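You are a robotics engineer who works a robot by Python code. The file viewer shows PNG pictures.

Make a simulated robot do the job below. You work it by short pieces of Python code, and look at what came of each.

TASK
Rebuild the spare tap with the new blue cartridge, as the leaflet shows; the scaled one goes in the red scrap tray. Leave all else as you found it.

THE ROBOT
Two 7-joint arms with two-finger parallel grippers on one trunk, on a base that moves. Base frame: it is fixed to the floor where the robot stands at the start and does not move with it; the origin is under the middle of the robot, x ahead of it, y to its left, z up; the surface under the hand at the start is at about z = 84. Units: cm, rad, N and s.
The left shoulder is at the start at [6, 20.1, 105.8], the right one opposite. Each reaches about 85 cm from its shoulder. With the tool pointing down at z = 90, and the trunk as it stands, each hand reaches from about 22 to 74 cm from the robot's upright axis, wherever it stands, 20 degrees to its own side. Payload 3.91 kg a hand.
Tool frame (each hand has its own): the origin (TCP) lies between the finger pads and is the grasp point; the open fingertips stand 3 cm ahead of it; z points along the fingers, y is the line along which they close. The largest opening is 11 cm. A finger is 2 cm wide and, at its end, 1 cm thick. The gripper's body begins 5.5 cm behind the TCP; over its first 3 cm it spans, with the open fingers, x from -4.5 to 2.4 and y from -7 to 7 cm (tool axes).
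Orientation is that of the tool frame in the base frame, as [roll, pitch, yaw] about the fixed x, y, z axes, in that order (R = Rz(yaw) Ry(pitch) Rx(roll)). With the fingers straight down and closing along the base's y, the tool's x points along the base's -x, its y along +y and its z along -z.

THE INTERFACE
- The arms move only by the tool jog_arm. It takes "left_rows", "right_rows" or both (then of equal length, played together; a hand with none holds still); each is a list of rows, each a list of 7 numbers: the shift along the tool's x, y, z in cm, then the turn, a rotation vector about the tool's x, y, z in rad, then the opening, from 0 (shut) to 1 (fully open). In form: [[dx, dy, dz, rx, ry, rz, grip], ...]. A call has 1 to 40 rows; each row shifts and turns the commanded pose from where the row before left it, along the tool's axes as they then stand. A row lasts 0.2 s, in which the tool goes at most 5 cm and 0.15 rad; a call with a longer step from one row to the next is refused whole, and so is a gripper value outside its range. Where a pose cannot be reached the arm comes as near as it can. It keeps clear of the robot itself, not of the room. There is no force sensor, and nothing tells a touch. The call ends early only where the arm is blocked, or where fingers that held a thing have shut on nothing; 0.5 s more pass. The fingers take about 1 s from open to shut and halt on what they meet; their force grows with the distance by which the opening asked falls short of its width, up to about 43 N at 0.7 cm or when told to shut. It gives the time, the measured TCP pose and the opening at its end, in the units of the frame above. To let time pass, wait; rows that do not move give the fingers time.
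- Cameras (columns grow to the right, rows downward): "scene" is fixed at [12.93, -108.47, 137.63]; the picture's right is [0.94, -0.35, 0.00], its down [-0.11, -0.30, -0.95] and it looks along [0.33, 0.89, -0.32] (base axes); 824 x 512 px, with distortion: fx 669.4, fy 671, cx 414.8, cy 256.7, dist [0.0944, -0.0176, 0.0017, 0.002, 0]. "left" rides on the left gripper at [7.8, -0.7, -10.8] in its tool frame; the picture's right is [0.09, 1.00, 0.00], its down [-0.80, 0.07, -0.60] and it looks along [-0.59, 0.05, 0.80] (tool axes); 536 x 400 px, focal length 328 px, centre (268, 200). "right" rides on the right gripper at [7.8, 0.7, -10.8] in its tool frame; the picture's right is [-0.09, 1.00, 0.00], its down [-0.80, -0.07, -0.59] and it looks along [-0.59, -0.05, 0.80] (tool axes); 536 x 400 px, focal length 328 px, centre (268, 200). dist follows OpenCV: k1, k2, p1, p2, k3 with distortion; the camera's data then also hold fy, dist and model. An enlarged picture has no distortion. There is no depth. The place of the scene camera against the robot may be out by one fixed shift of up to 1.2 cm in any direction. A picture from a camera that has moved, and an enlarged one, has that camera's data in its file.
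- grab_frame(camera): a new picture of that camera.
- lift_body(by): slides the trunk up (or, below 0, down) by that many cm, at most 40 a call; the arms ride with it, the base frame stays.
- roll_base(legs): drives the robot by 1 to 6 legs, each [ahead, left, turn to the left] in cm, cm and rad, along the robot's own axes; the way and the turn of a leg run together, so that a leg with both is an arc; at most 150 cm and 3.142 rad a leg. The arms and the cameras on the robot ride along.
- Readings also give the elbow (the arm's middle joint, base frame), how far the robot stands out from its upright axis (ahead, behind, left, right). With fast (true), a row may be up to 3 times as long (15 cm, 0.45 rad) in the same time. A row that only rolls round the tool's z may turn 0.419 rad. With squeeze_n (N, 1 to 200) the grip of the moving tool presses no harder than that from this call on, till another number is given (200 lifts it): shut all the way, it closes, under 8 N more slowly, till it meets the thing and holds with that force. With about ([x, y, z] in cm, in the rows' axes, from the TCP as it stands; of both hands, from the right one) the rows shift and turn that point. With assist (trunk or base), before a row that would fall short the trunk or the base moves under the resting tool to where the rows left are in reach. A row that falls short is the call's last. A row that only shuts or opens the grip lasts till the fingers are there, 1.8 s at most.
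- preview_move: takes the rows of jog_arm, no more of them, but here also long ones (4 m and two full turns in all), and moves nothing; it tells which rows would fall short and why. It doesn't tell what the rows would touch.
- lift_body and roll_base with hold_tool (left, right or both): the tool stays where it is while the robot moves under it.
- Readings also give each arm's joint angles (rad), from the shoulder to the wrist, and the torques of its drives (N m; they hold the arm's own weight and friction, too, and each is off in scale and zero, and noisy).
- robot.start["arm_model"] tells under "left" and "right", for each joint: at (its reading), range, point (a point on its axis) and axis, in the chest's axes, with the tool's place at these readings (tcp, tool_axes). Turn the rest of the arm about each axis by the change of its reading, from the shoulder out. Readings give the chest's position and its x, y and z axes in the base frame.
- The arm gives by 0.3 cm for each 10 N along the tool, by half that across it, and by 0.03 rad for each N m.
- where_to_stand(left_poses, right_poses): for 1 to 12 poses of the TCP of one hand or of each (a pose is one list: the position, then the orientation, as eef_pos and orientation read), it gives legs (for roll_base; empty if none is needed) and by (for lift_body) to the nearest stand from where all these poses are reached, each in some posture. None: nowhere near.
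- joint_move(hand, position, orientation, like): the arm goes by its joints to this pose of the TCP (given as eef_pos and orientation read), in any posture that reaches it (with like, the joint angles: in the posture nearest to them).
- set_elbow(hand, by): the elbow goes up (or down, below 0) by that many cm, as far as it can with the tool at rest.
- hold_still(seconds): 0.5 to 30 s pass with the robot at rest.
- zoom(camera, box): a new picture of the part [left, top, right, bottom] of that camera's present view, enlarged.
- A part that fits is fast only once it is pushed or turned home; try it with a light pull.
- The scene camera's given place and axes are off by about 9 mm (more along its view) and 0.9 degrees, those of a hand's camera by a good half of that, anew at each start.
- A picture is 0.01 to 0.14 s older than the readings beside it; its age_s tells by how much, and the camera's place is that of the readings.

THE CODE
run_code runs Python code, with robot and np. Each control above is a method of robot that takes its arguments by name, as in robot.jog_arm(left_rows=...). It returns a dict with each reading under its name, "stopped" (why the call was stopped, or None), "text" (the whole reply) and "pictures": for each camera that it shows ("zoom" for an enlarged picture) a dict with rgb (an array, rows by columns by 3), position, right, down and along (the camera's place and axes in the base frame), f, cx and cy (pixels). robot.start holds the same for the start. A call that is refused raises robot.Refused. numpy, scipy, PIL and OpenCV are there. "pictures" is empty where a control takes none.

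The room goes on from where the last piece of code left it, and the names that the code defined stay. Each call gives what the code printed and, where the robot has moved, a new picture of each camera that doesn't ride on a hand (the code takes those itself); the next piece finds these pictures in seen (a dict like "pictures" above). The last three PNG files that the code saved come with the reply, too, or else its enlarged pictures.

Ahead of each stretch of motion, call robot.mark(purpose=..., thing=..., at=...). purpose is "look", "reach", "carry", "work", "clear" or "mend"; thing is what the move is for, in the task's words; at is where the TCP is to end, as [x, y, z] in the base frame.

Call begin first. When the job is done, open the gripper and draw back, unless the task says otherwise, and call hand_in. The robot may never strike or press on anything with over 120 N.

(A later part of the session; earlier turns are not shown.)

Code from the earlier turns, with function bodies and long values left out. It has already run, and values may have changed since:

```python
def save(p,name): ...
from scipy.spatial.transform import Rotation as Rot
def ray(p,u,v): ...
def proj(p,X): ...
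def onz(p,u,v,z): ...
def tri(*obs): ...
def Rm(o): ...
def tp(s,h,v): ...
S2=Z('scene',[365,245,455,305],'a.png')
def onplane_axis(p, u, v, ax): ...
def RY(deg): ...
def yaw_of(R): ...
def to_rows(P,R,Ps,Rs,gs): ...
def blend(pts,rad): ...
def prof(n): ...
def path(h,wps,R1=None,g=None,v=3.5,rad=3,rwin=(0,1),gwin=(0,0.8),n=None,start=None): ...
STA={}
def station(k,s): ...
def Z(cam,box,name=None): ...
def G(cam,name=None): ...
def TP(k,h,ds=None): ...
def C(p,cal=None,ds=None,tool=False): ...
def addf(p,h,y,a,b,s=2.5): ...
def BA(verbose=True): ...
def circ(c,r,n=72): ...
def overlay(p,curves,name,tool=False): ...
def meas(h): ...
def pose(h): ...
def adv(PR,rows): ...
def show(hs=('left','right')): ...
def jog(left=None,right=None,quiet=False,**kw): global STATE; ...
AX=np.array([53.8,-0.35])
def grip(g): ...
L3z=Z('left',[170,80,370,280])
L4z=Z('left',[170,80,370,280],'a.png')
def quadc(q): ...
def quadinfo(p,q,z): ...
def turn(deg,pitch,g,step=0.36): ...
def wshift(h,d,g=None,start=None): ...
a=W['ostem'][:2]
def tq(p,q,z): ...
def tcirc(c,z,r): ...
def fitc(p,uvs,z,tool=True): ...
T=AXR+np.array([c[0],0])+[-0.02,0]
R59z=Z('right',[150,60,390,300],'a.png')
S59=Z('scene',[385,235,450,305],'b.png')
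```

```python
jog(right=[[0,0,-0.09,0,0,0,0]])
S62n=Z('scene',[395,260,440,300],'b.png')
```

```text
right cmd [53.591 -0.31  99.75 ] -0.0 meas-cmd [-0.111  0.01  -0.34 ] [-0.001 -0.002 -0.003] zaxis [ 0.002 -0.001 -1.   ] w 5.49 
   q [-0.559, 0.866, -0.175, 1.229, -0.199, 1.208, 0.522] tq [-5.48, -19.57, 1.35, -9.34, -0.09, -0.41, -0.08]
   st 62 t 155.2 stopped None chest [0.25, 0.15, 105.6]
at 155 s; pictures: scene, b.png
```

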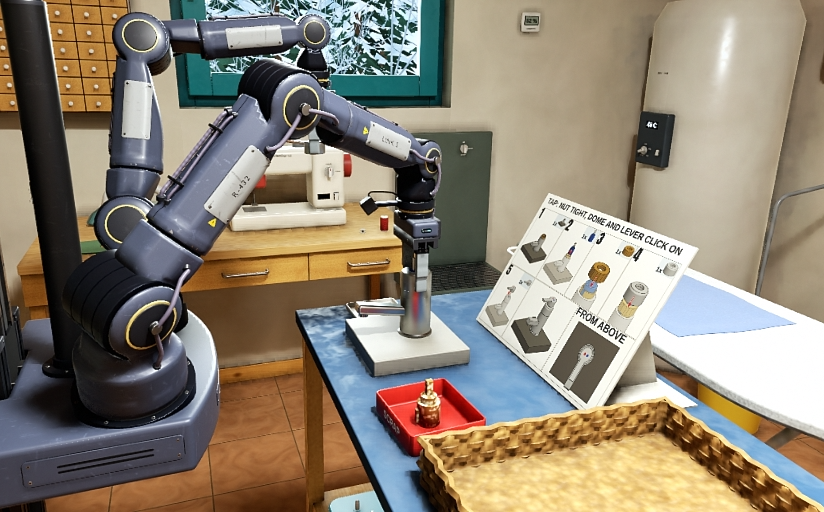

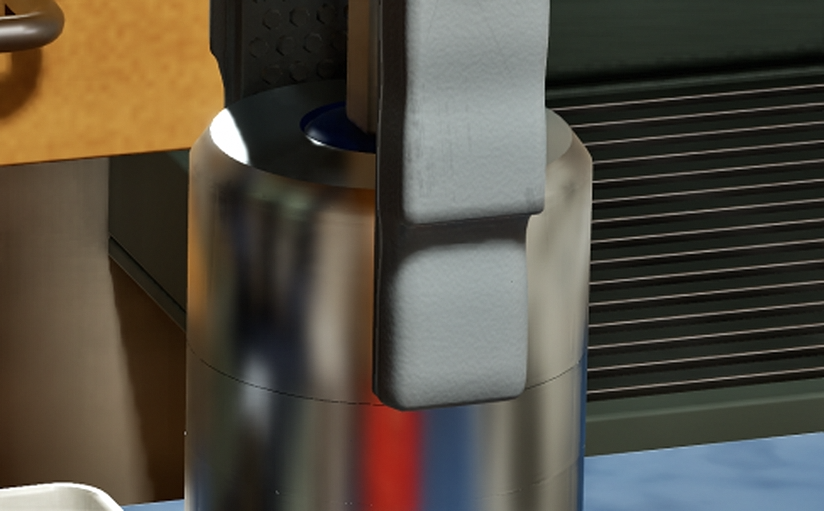

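```python
robot.mark(purpose='clear',thing='dome',at=[44,-20,116])
jog(right=[[0,0,0.3,0,0,0,0]]+grip(0.72))
R63s=Z('right',[215,160,335,250],'a.png')
P,_=pose('right')
rr=path('right',[[P[0],P[1],110],[44,-20,116]],RY(0),rad=4.5,n=11)
lr=[[0]*6+[0]]*4+path('left',[[*AX,111.5],[*AX,105.6]],RY(0),rad=4.5,n=14)
print(robot.preview_move(left_rows=lr,right_rows=rr+[[0]*6+[0.72]]*7)['text'])
robot.mark(purpose='carry',thing='lever',at=[*AX,103.1])
jog(left=lr,right=rr)
L64z=Z('left',[170,80,370,280]); L64w=Z('left',[170,40,410,220],'b.png'); S64=Z('scene',[395,240,440,280],'c.png')
```

```text
right cmd [53.591 -0.31  99.45 ] -0.0 meas-cmd [-0.151  0.13  -0.03 ] [-0.001 -0.002 -0.003] zaxis [ 0.002 -0.001 -1.   ] w 7.89 
   q [-0.559, 0.866, -0.173, 1.227, -0.199, 1.21, 0.522] tq [-5.15, -16.67, 1.16, -7.3, 0.06, -0.04, -0.07]
   st 63 t 156.1 stopped None chest [0.23, 0.15, 105.62]
every row is in reach
left cmd [ 53.8   -0.35 105.6 ] 0.0 meas-cmd [ 0.25  0.26 -0.15] [ 0.001 -0.009 -0.008] zaxis [ 0.009  0.001 -1.   ] w 4.25 
   q [-0.485, 0.831, 0.024, 1.086, -0.333, 1.401, 0.579] tq [-5.73, -16.27, 1.77, -5.83, -0.03, 0.08, 0.01]
right cmd [ 44. -20. 116.] -0.0 meas-cmd [-0.32  0.07  0.05] [-0.001 -0.002 -0.003] zaxis [ 0.002 -0.001 -1.   ] w 7.89 
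   q [-0.469, 0.241, -0.237, 1.461, -0.284, 1.529, 0.264] tq [-3.33, -7.62, 1.87, -7.2, 0.02, -0.11, -0.01]
   st 64 t 160.9 stopped None chest [0.24, -0.06, 105.82]
at 161 s; pictures: scene, a.png, b.png, c.png
```

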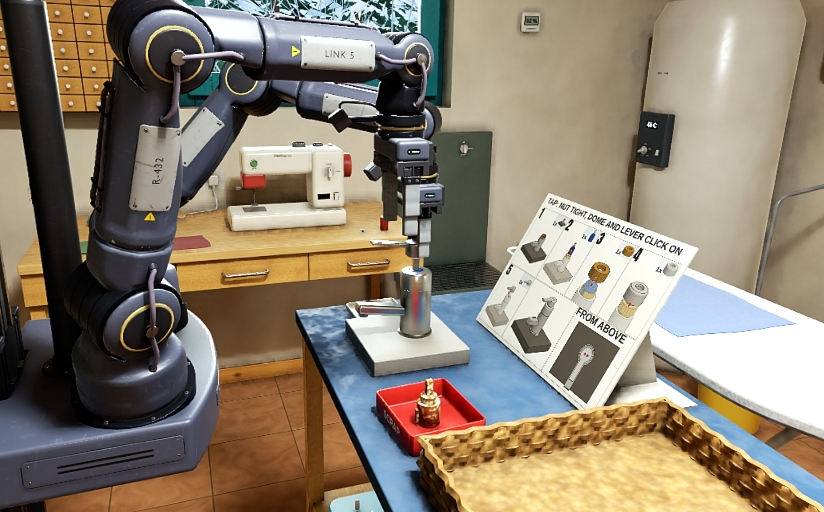

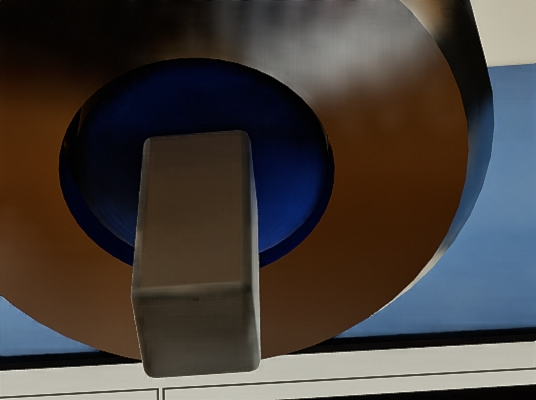

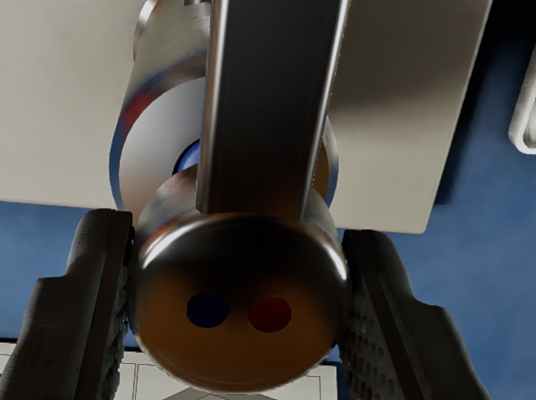

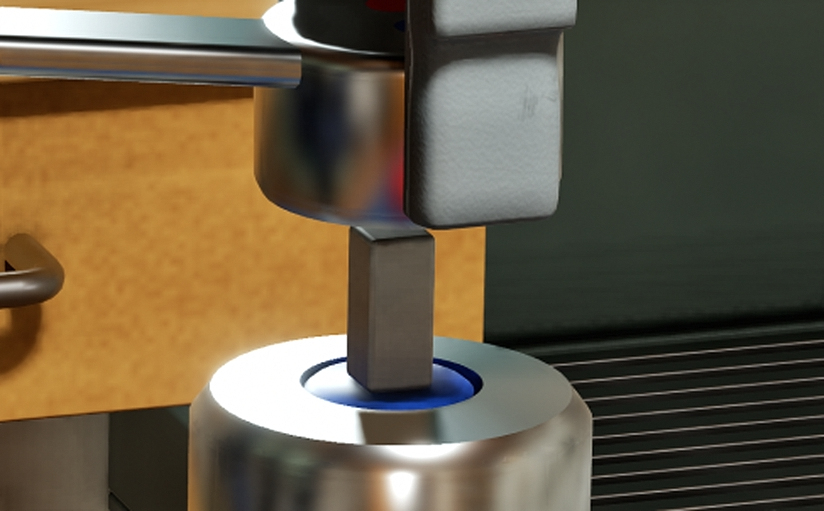

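```python
c=tq(R63s,[(131,289),(258,281),(261,371),(145,379)],-2.2)
print('hole',fitc(R63s,[(59,170),(334,165),(193,58),(100,246),(300,236),(100,85),(290,88)],0.1))
print('R yaw',yaw_of(STA[63,'right'][1]))
print([onplane_axis(S64,*uv,a) for uv in[(254,170),(562,172),(348,232),(435,237),(189,425),(592,427)]])
def sil(p,uvs,z,r):
    # centre line of a vertical cylinder from two silhouette pixels: y at x=0 (tool)
    q=C(p,tool=True); ang=[np.arctan2(ray(q,u,v)[1][1],-ray(q,u,v)[1][0]) for u,v in uvs]
    m=np.mean(ang); D=r/np.sin(abs(ang[1]-ang[0])/2)
    return q['position'][:2]+D*np.array([-np.cos(m),np.sin(m)])
print('dome top',fitc(L64w,[(119,170),(135,120),(170,87),(200,77),(329,175),(124,205)],6.1))
print('dome sides',[onz(C(L64w,tool=True),u,v,6.6) for u,v in[(109,168),(339,172)]])
print('dots',[onz(C(L64w,tool=True),u,v,0.8) for u,v in[(207.5,310),(270,314.5)]])
print('dots at removal',[onz(C(L4z,tool=True),u,v,0.8) for u,v in[(253,199),(309.5,203)]])
overlay(L64w,[tcirc([0.35,-0.17],6.1,2.6),tcirc([0.35,-0.17],6.6,2.86),tcirc([0.35,-0.17],6.1,1.3)],'a.png',tool=True)
R64=Z('right',[450,130,536,210],'b.png'); save(L3z,'c.png')
```

```text
tool c [-0.124  0.034 -2.2  ] len [1.002 0.975 0.962 0.986] ang [  90.325 -177.143  -90.352    0.549]
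hole (array([-0.23 , -0.046]), 1.279, array([-0.006,  0.021, -0.017,  0.009, -0.02 ,  0.01 ,  0.002]))
R yaw -0.1485481084346068
[(-1.99, 102.52), (2.38, 102.58), (-0.64, 101.63), (0.6, 101.58), (-2.87, 98.68), (2.9, 98.78)]
dome top (array([ 0.464, -0.218]), 2.544, array([-0.005,  0.007,  0.016, -0.019,  0.003, -0.002]))
dome sides [array([ 0.36 , -3.048,  6.6  ]), array([0.753, 2.638, 6.6  ])]
dots [array([ 0.154, -0.592,  0.8  ]), array([0.153, 0.585, 0.8  ])]
dots at removal [array([ 0.152, -0.604,  0.8  ]), array([0.152, 0.578, 0.8  ])]
at 161 s; pictures: a.png, b.png, c.png
```

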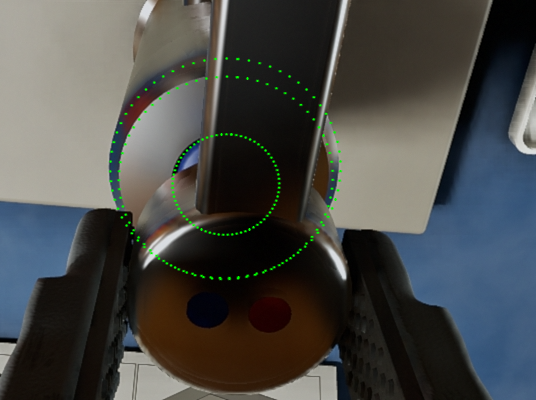

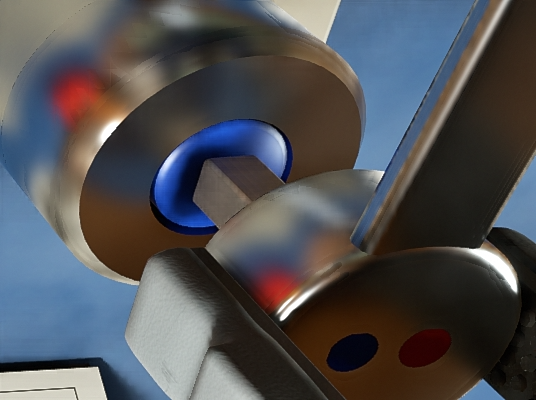

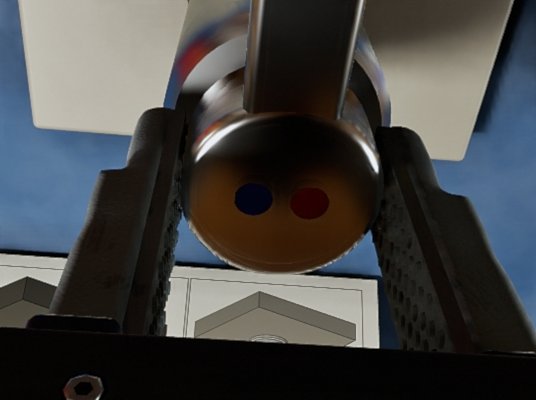

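```python
P,R=pose('left'); R2=Rot.from_rotvec([0,0.006,0]).as_matrix()@R
rows=to_rows(P,R,[P+[-0.15,-0.09,-0.1],P+[-0.26,-0.15,-0.25]],[R2,R2],[0,0])
jog(left=rows)
L65w=Z('left',[170,40,410,220]); S65=Z('scene',[395,240,440,280],'c.png')
overlay(L65w,[tcirc([0.15,-0.05],5.85,2.56),tcirc([0.15,-0.05],6.35,2.85),tcirc([0.15,-0.05],5.85,1.3)],'a.png',tool=True)
```

```text
left cmd [ 53.54  -0.5  105.35] 0.0 meas-cmd [ 0.24  0.18 -0.05] [ 0.003 -0.005 -0.008] zaxis [-0.001  0.003 -1.   ] w 4.25 
   q [-0.49, 0.833, 0.024, 1.093, -0.33, 1.403, 0.588] tq [-6.04, -16.06, 1.93, -5.83, 0.0, 0.07, 0.07]
   st 65 t 161.5 stopped None chest [0.24, -0.07, 105.82]
at 162 s; pictures: scene, c.png, a.png
```

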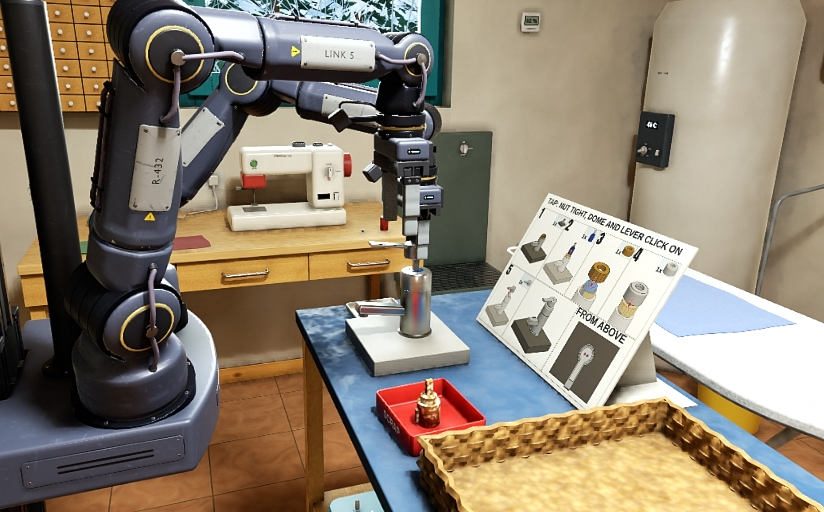

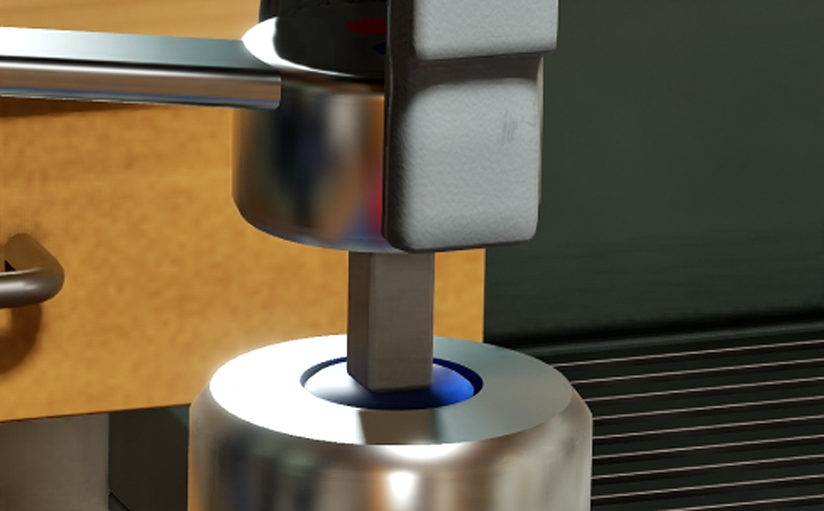

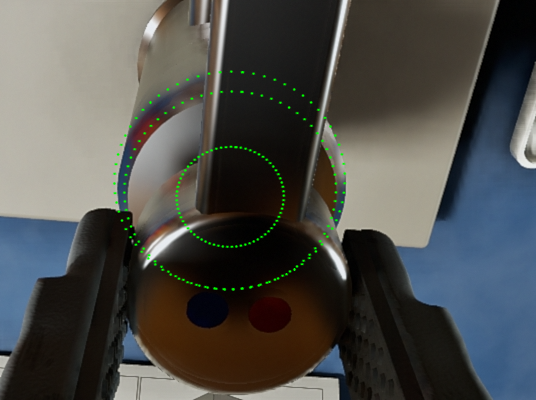

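```python
robot.mark(purpose='work',thing='lever',at=[53.75,-0.3,103.1])
jog(left=wshift('left',[0.06,0.04,-0.1])+[[0,0,d,0,0,0,0] for d in(0.2,0.25,0.25)])
L66w=Z('left',[170,40,410,220],'a.png'); S66=Z('scene',[395,240,440,280],'c.png')
```

```text
left cmd [ 53.596  -0.46  104.55 ] 0.0 meas-cmd [0.104 0.2   0.1  ] [ 0.003 -0.007 -0.008] zaxis [ 0.001  0.003 -1.   ] w 4.25 
   q [-0.489, 0.834, 0.023, 1.108, -0.332, 1.382, 0.592] tq [-5.8, -14.97, 1.87, -4.23, 0.23, 0.28, 0.05]
   st 66 t 162.8 stopped None chest [0.24, -0.06, 105.83]
at 163 s; pictures: scene, a.png, c.png
```

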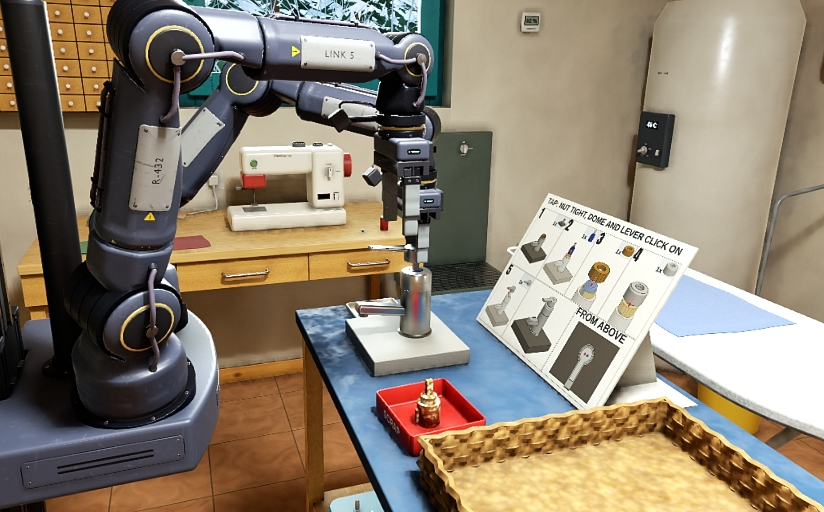

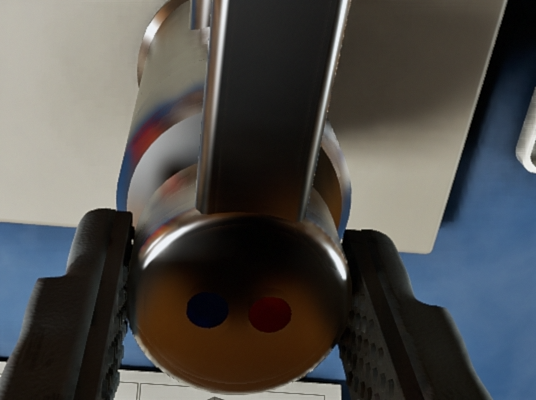

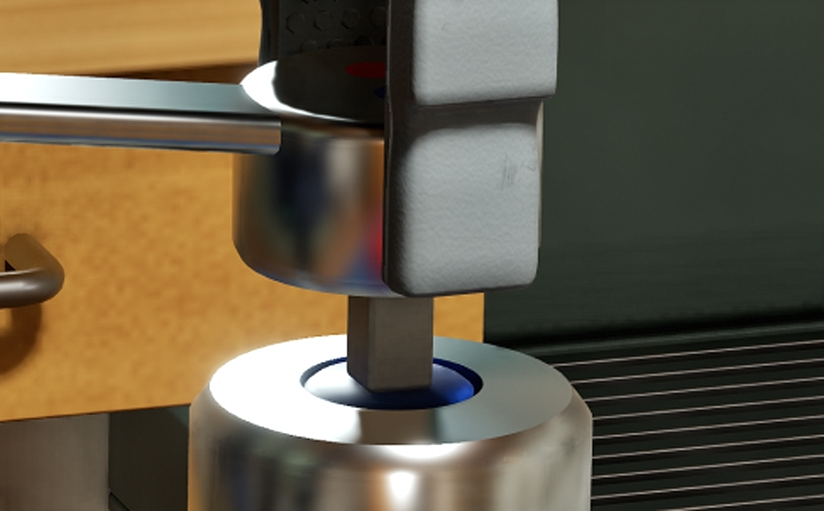

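```python
o=C(S66)['position']; n=a-o[:2]; n/=np.linalg.norm(n); fr=a-n*2.1
print('orig',onplane_axis(S2,463,218.5,fr),'now',onplane_axis(S66,380,297,fr),'before',onplane_axis(S65,380,252,fr))
overlay(S66,[circ([*a,101.72],2.15)],'a.png')
```

```text
orig (0.03, 99.94) now (-0.17, 101.33) before (-0.18, 101.99)
at 163 s; pictures: a.png
```

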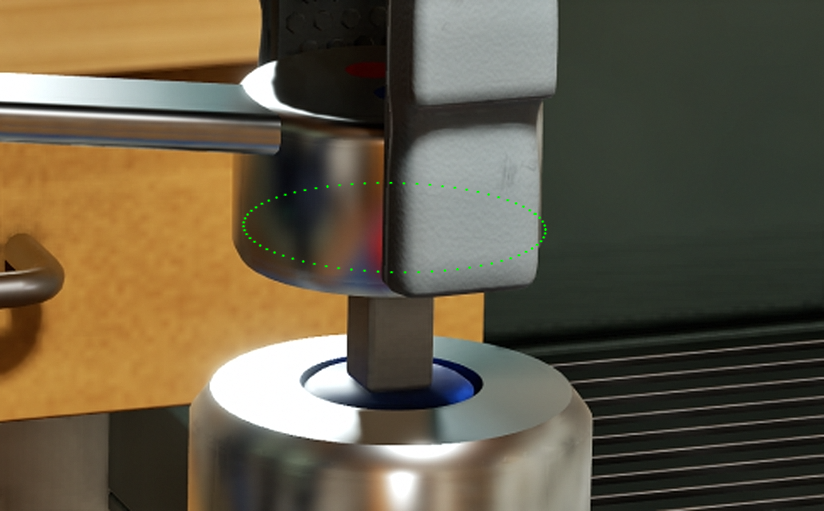

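```python
jog(left=wshift('left',[0.08,0.0,-0.05])+[[0,0,d,0,0,0,0] for d in(0.2,0.25,0.2)])
L67w=Z('left',[170,40,410,220],'a.png'); S67=Z('scene',[395,240,440,280],'c.png')
```

```text
left cmd [ 53.672  -0.46  103.85 ] 0.0 meas-cmd [0.078 0.1   0.01 ] [ 0.005 -0.005 -0.009] zaxis [-0.001  0.005 -1.   ] w 4.25 
   q [-0.485, 0.843, 0.021, 1.119, -0.335, 1.365, 0.592] tq [-7.26, -15.62, 2.72, -4.9, 0.51, 0.17, 0.08]
   st 67 t 163.9 stopped None chest [0.27, -0.05, 105.81]
at 164 s; pictures: scene, a.png, c.png
```

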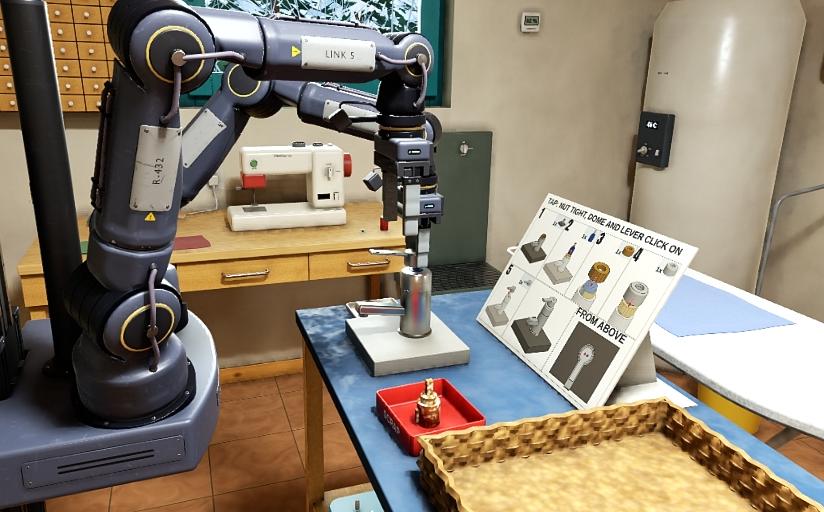

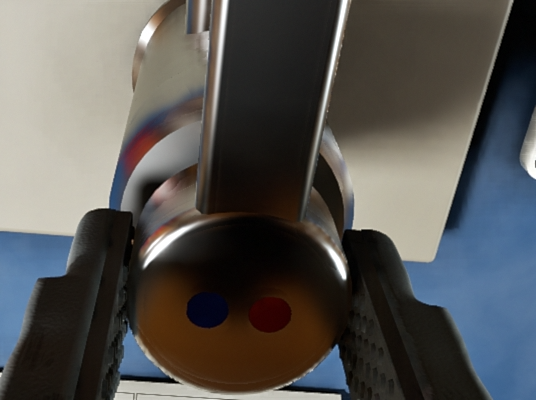

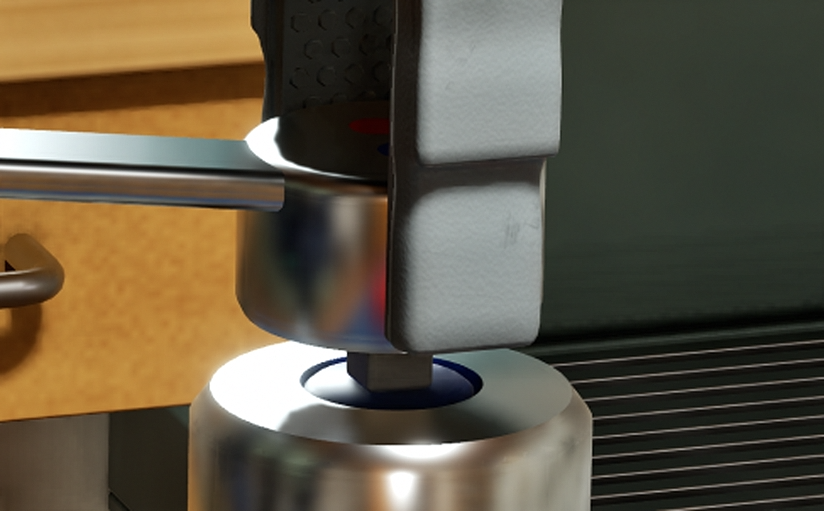

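```python
jog(left=wshift('left',[0.02,0.04,-0.2])+[[0,0,d,0,0,0,0] for d in(0.25,0.25,0.25,0.25,0.2)])
L68z=Z('left',[170,80,370,280],'a.png'); S68=Z('scene',[395,240,440,280],'c.png'); S68b=Z('scene',[365,245,455,305],'b.png')
```

```text
left cmd [ 53.685  -0.42  102.45 ] 0.0 meas-cmd [0.195 0.1   0.76 ] [ 0.001 -0.01  -0.005] zaxis [ 0.004  0.001 -1.   ] w 4.25 
   q [-0.478, 0.846, 0.019, 1.134, -0.333, 1.34, 0.592] tq [-5.24, -7.97, 1.81, 0.26, 0.9, 0.76, 0.06]
   st 68 t 165.4 stopped None chest [0.21, -0.05, 105.85]
at 165 s; pictures: scene, a.png, c.png, b.png
```

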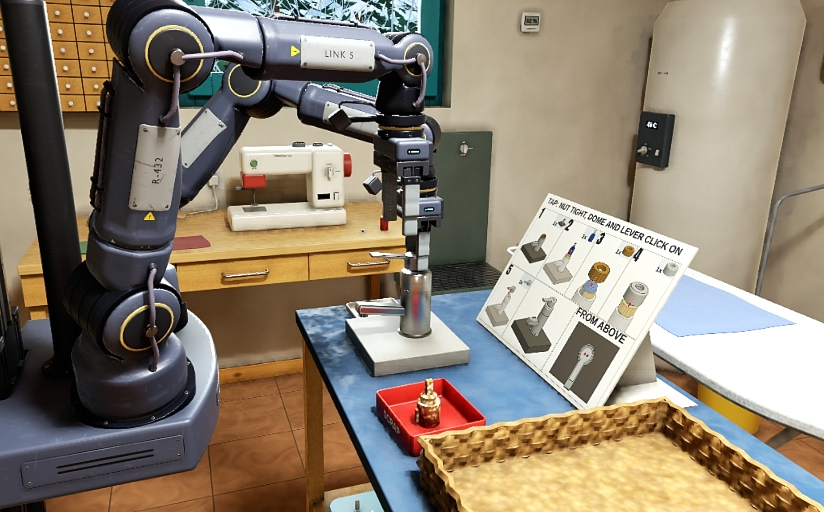

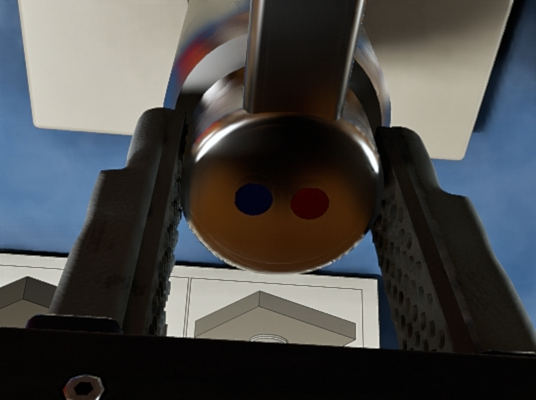

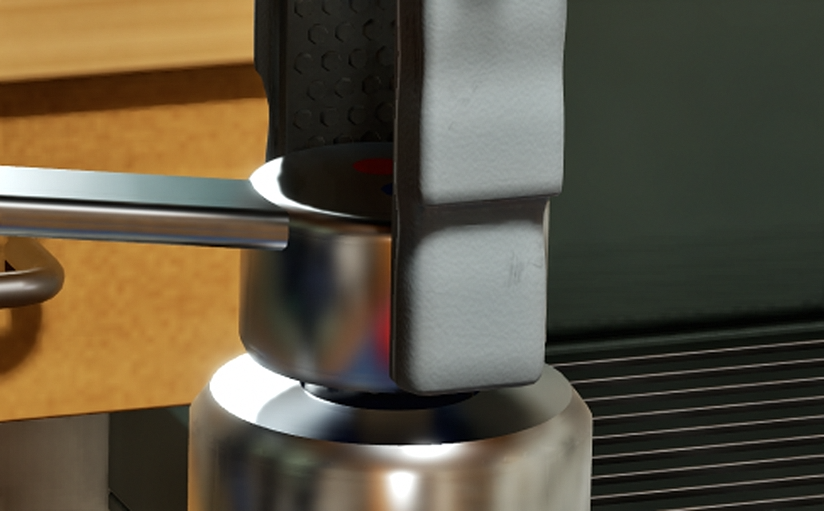

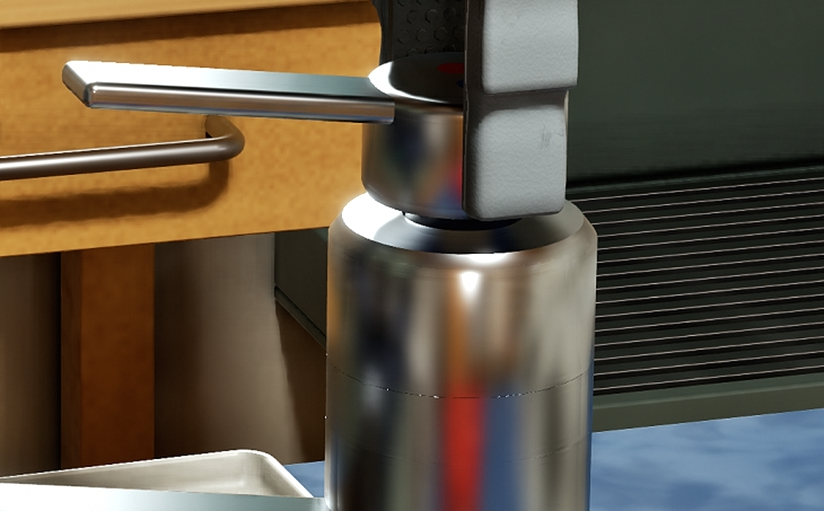

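```python
jog(left=[[0,0,-d,0,0,0,0] for d in(0.5,0.37,0.2)])
S69=Z('scene',[395,240,440,280],'c.png')
```

```text
left cmd [ 53.691  -0.42  103.52 ] 0.0 meas-cmd [ 0.189  0.1   -0.31 ] [ 0.001 -0.008 -0.008] zaxis [ 0.002  0.001 -1.   ] w 4.25 
   q [-0.48, 0.843, 0.019, 1.136, -0.332, 1.342, 0.592] tq [-7.04, -18.85, 2.72, -6.23, 0.36, 0.66, -0.02]
   st 69 t 166.1 stopped None chest [0.27, -0.05, 105.75]
at 166 s; pictures: scene, c.png
```

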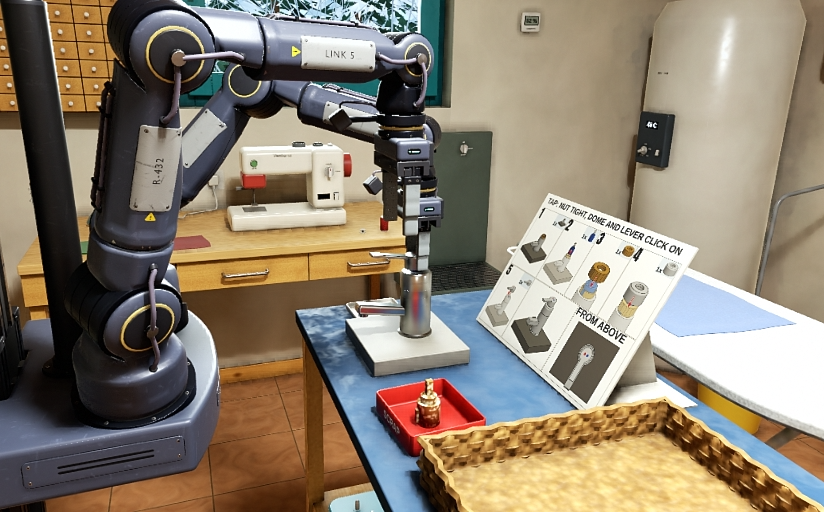

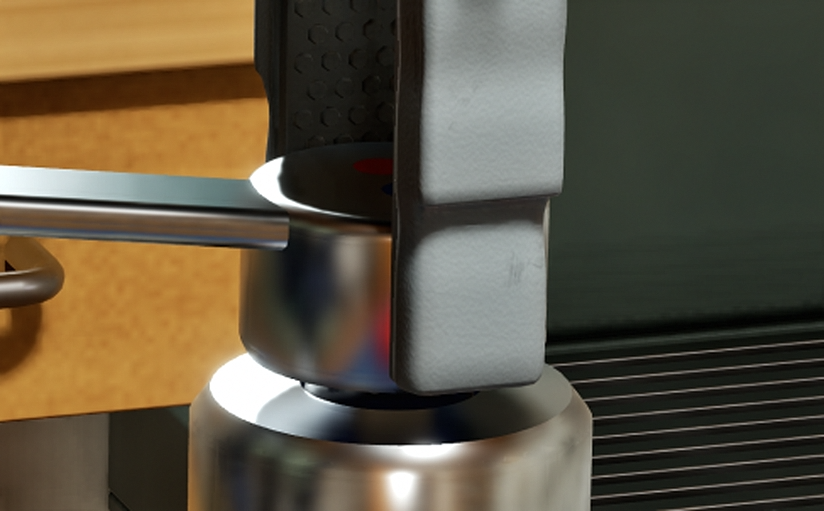

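```python
robot.mark(purpose='clear',thing='lever',at=[44,14,118])
jog(left=[[0,0,0.28,0,0,0,0]]+grip(0.66))
P,_=pose('left')
jog(left=path('left',[[P[0],P[1],113],[44,14,118]],RY(0),g=1.0,rad=5,gwin=(0.3,1)))
F1=Z('scene',[365,245,455,305],'a.png'); F2=G('left','b.png'); F3=Z('scene',[330,235,560,465],'c.png')
```

```text
left cmd [ 53.689  -0.42  103.24 ] 0.0 meas-cmd [0.061 0.24  0.01 ] [ 0.001 -0.008 -0.008] zaxis [ 0.002  0.001 -1.   ] w 7.29 
   q [-0.478, 0.843, 0.019, 1.138, -0.332, 1.34, 0.592] tq [-5.4, -15.55, 1.74, -5.19, -0.05, 0.02, 0.03]
   st 70 t 167.1 stopped None chest [0.29, -0.01, 105.71]
left cmd [ 44.  14. 118.] 0.0 meas-cmd [0.16 0.24 0.04] [-0.005 -0.005 -0.009] zaxis [ 0.005 -0.005 -1.   ] w 10.89 
   q [-0.419, 0.311, -0.002, 1.367, -0.318, 1.602, 0.422] tq [-3.83, -8.31, 1.91, -5.8, -0.04, 0.16, 0.05]
   st 71 t 169.9 stopped None chest [0.19, -0.03, 105.64]
at 170 s; pictures: scene, a.png, b.png, c.png
```

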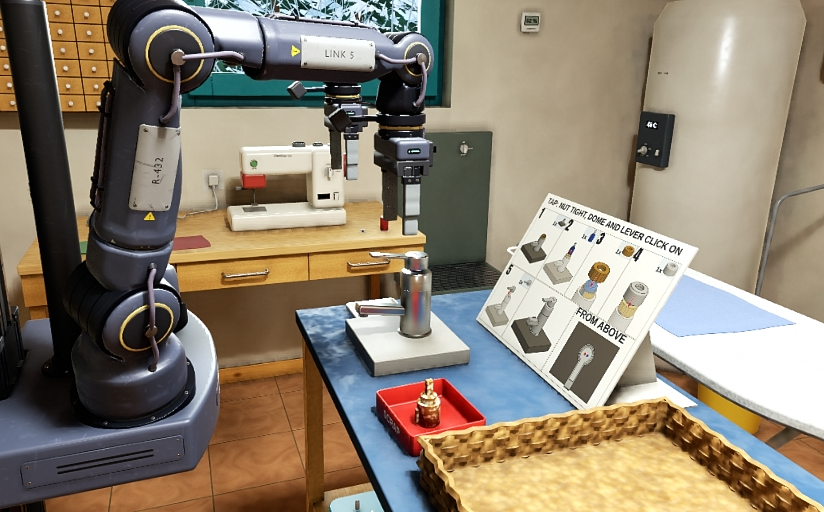

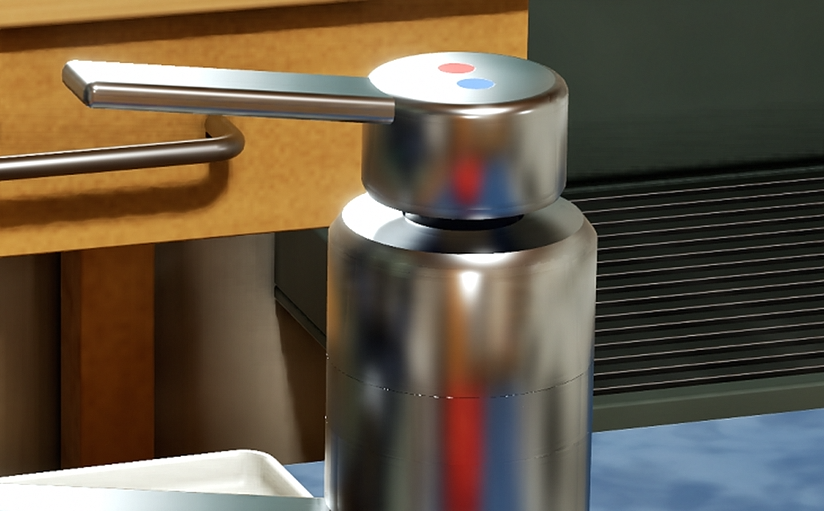

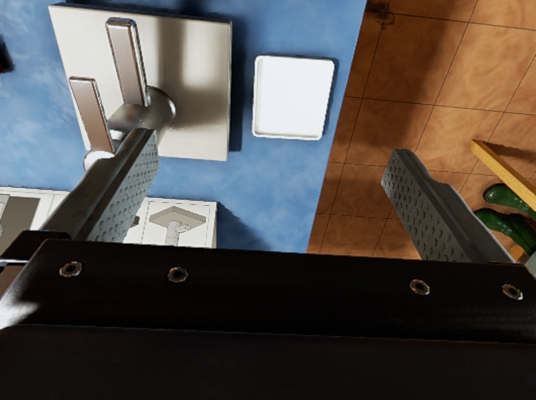

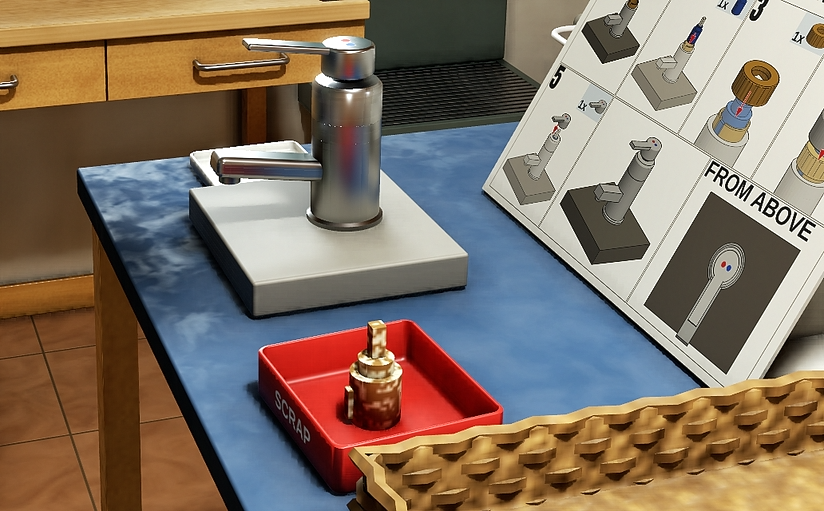

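Request:
hand_in()

```text
Handed in.
```

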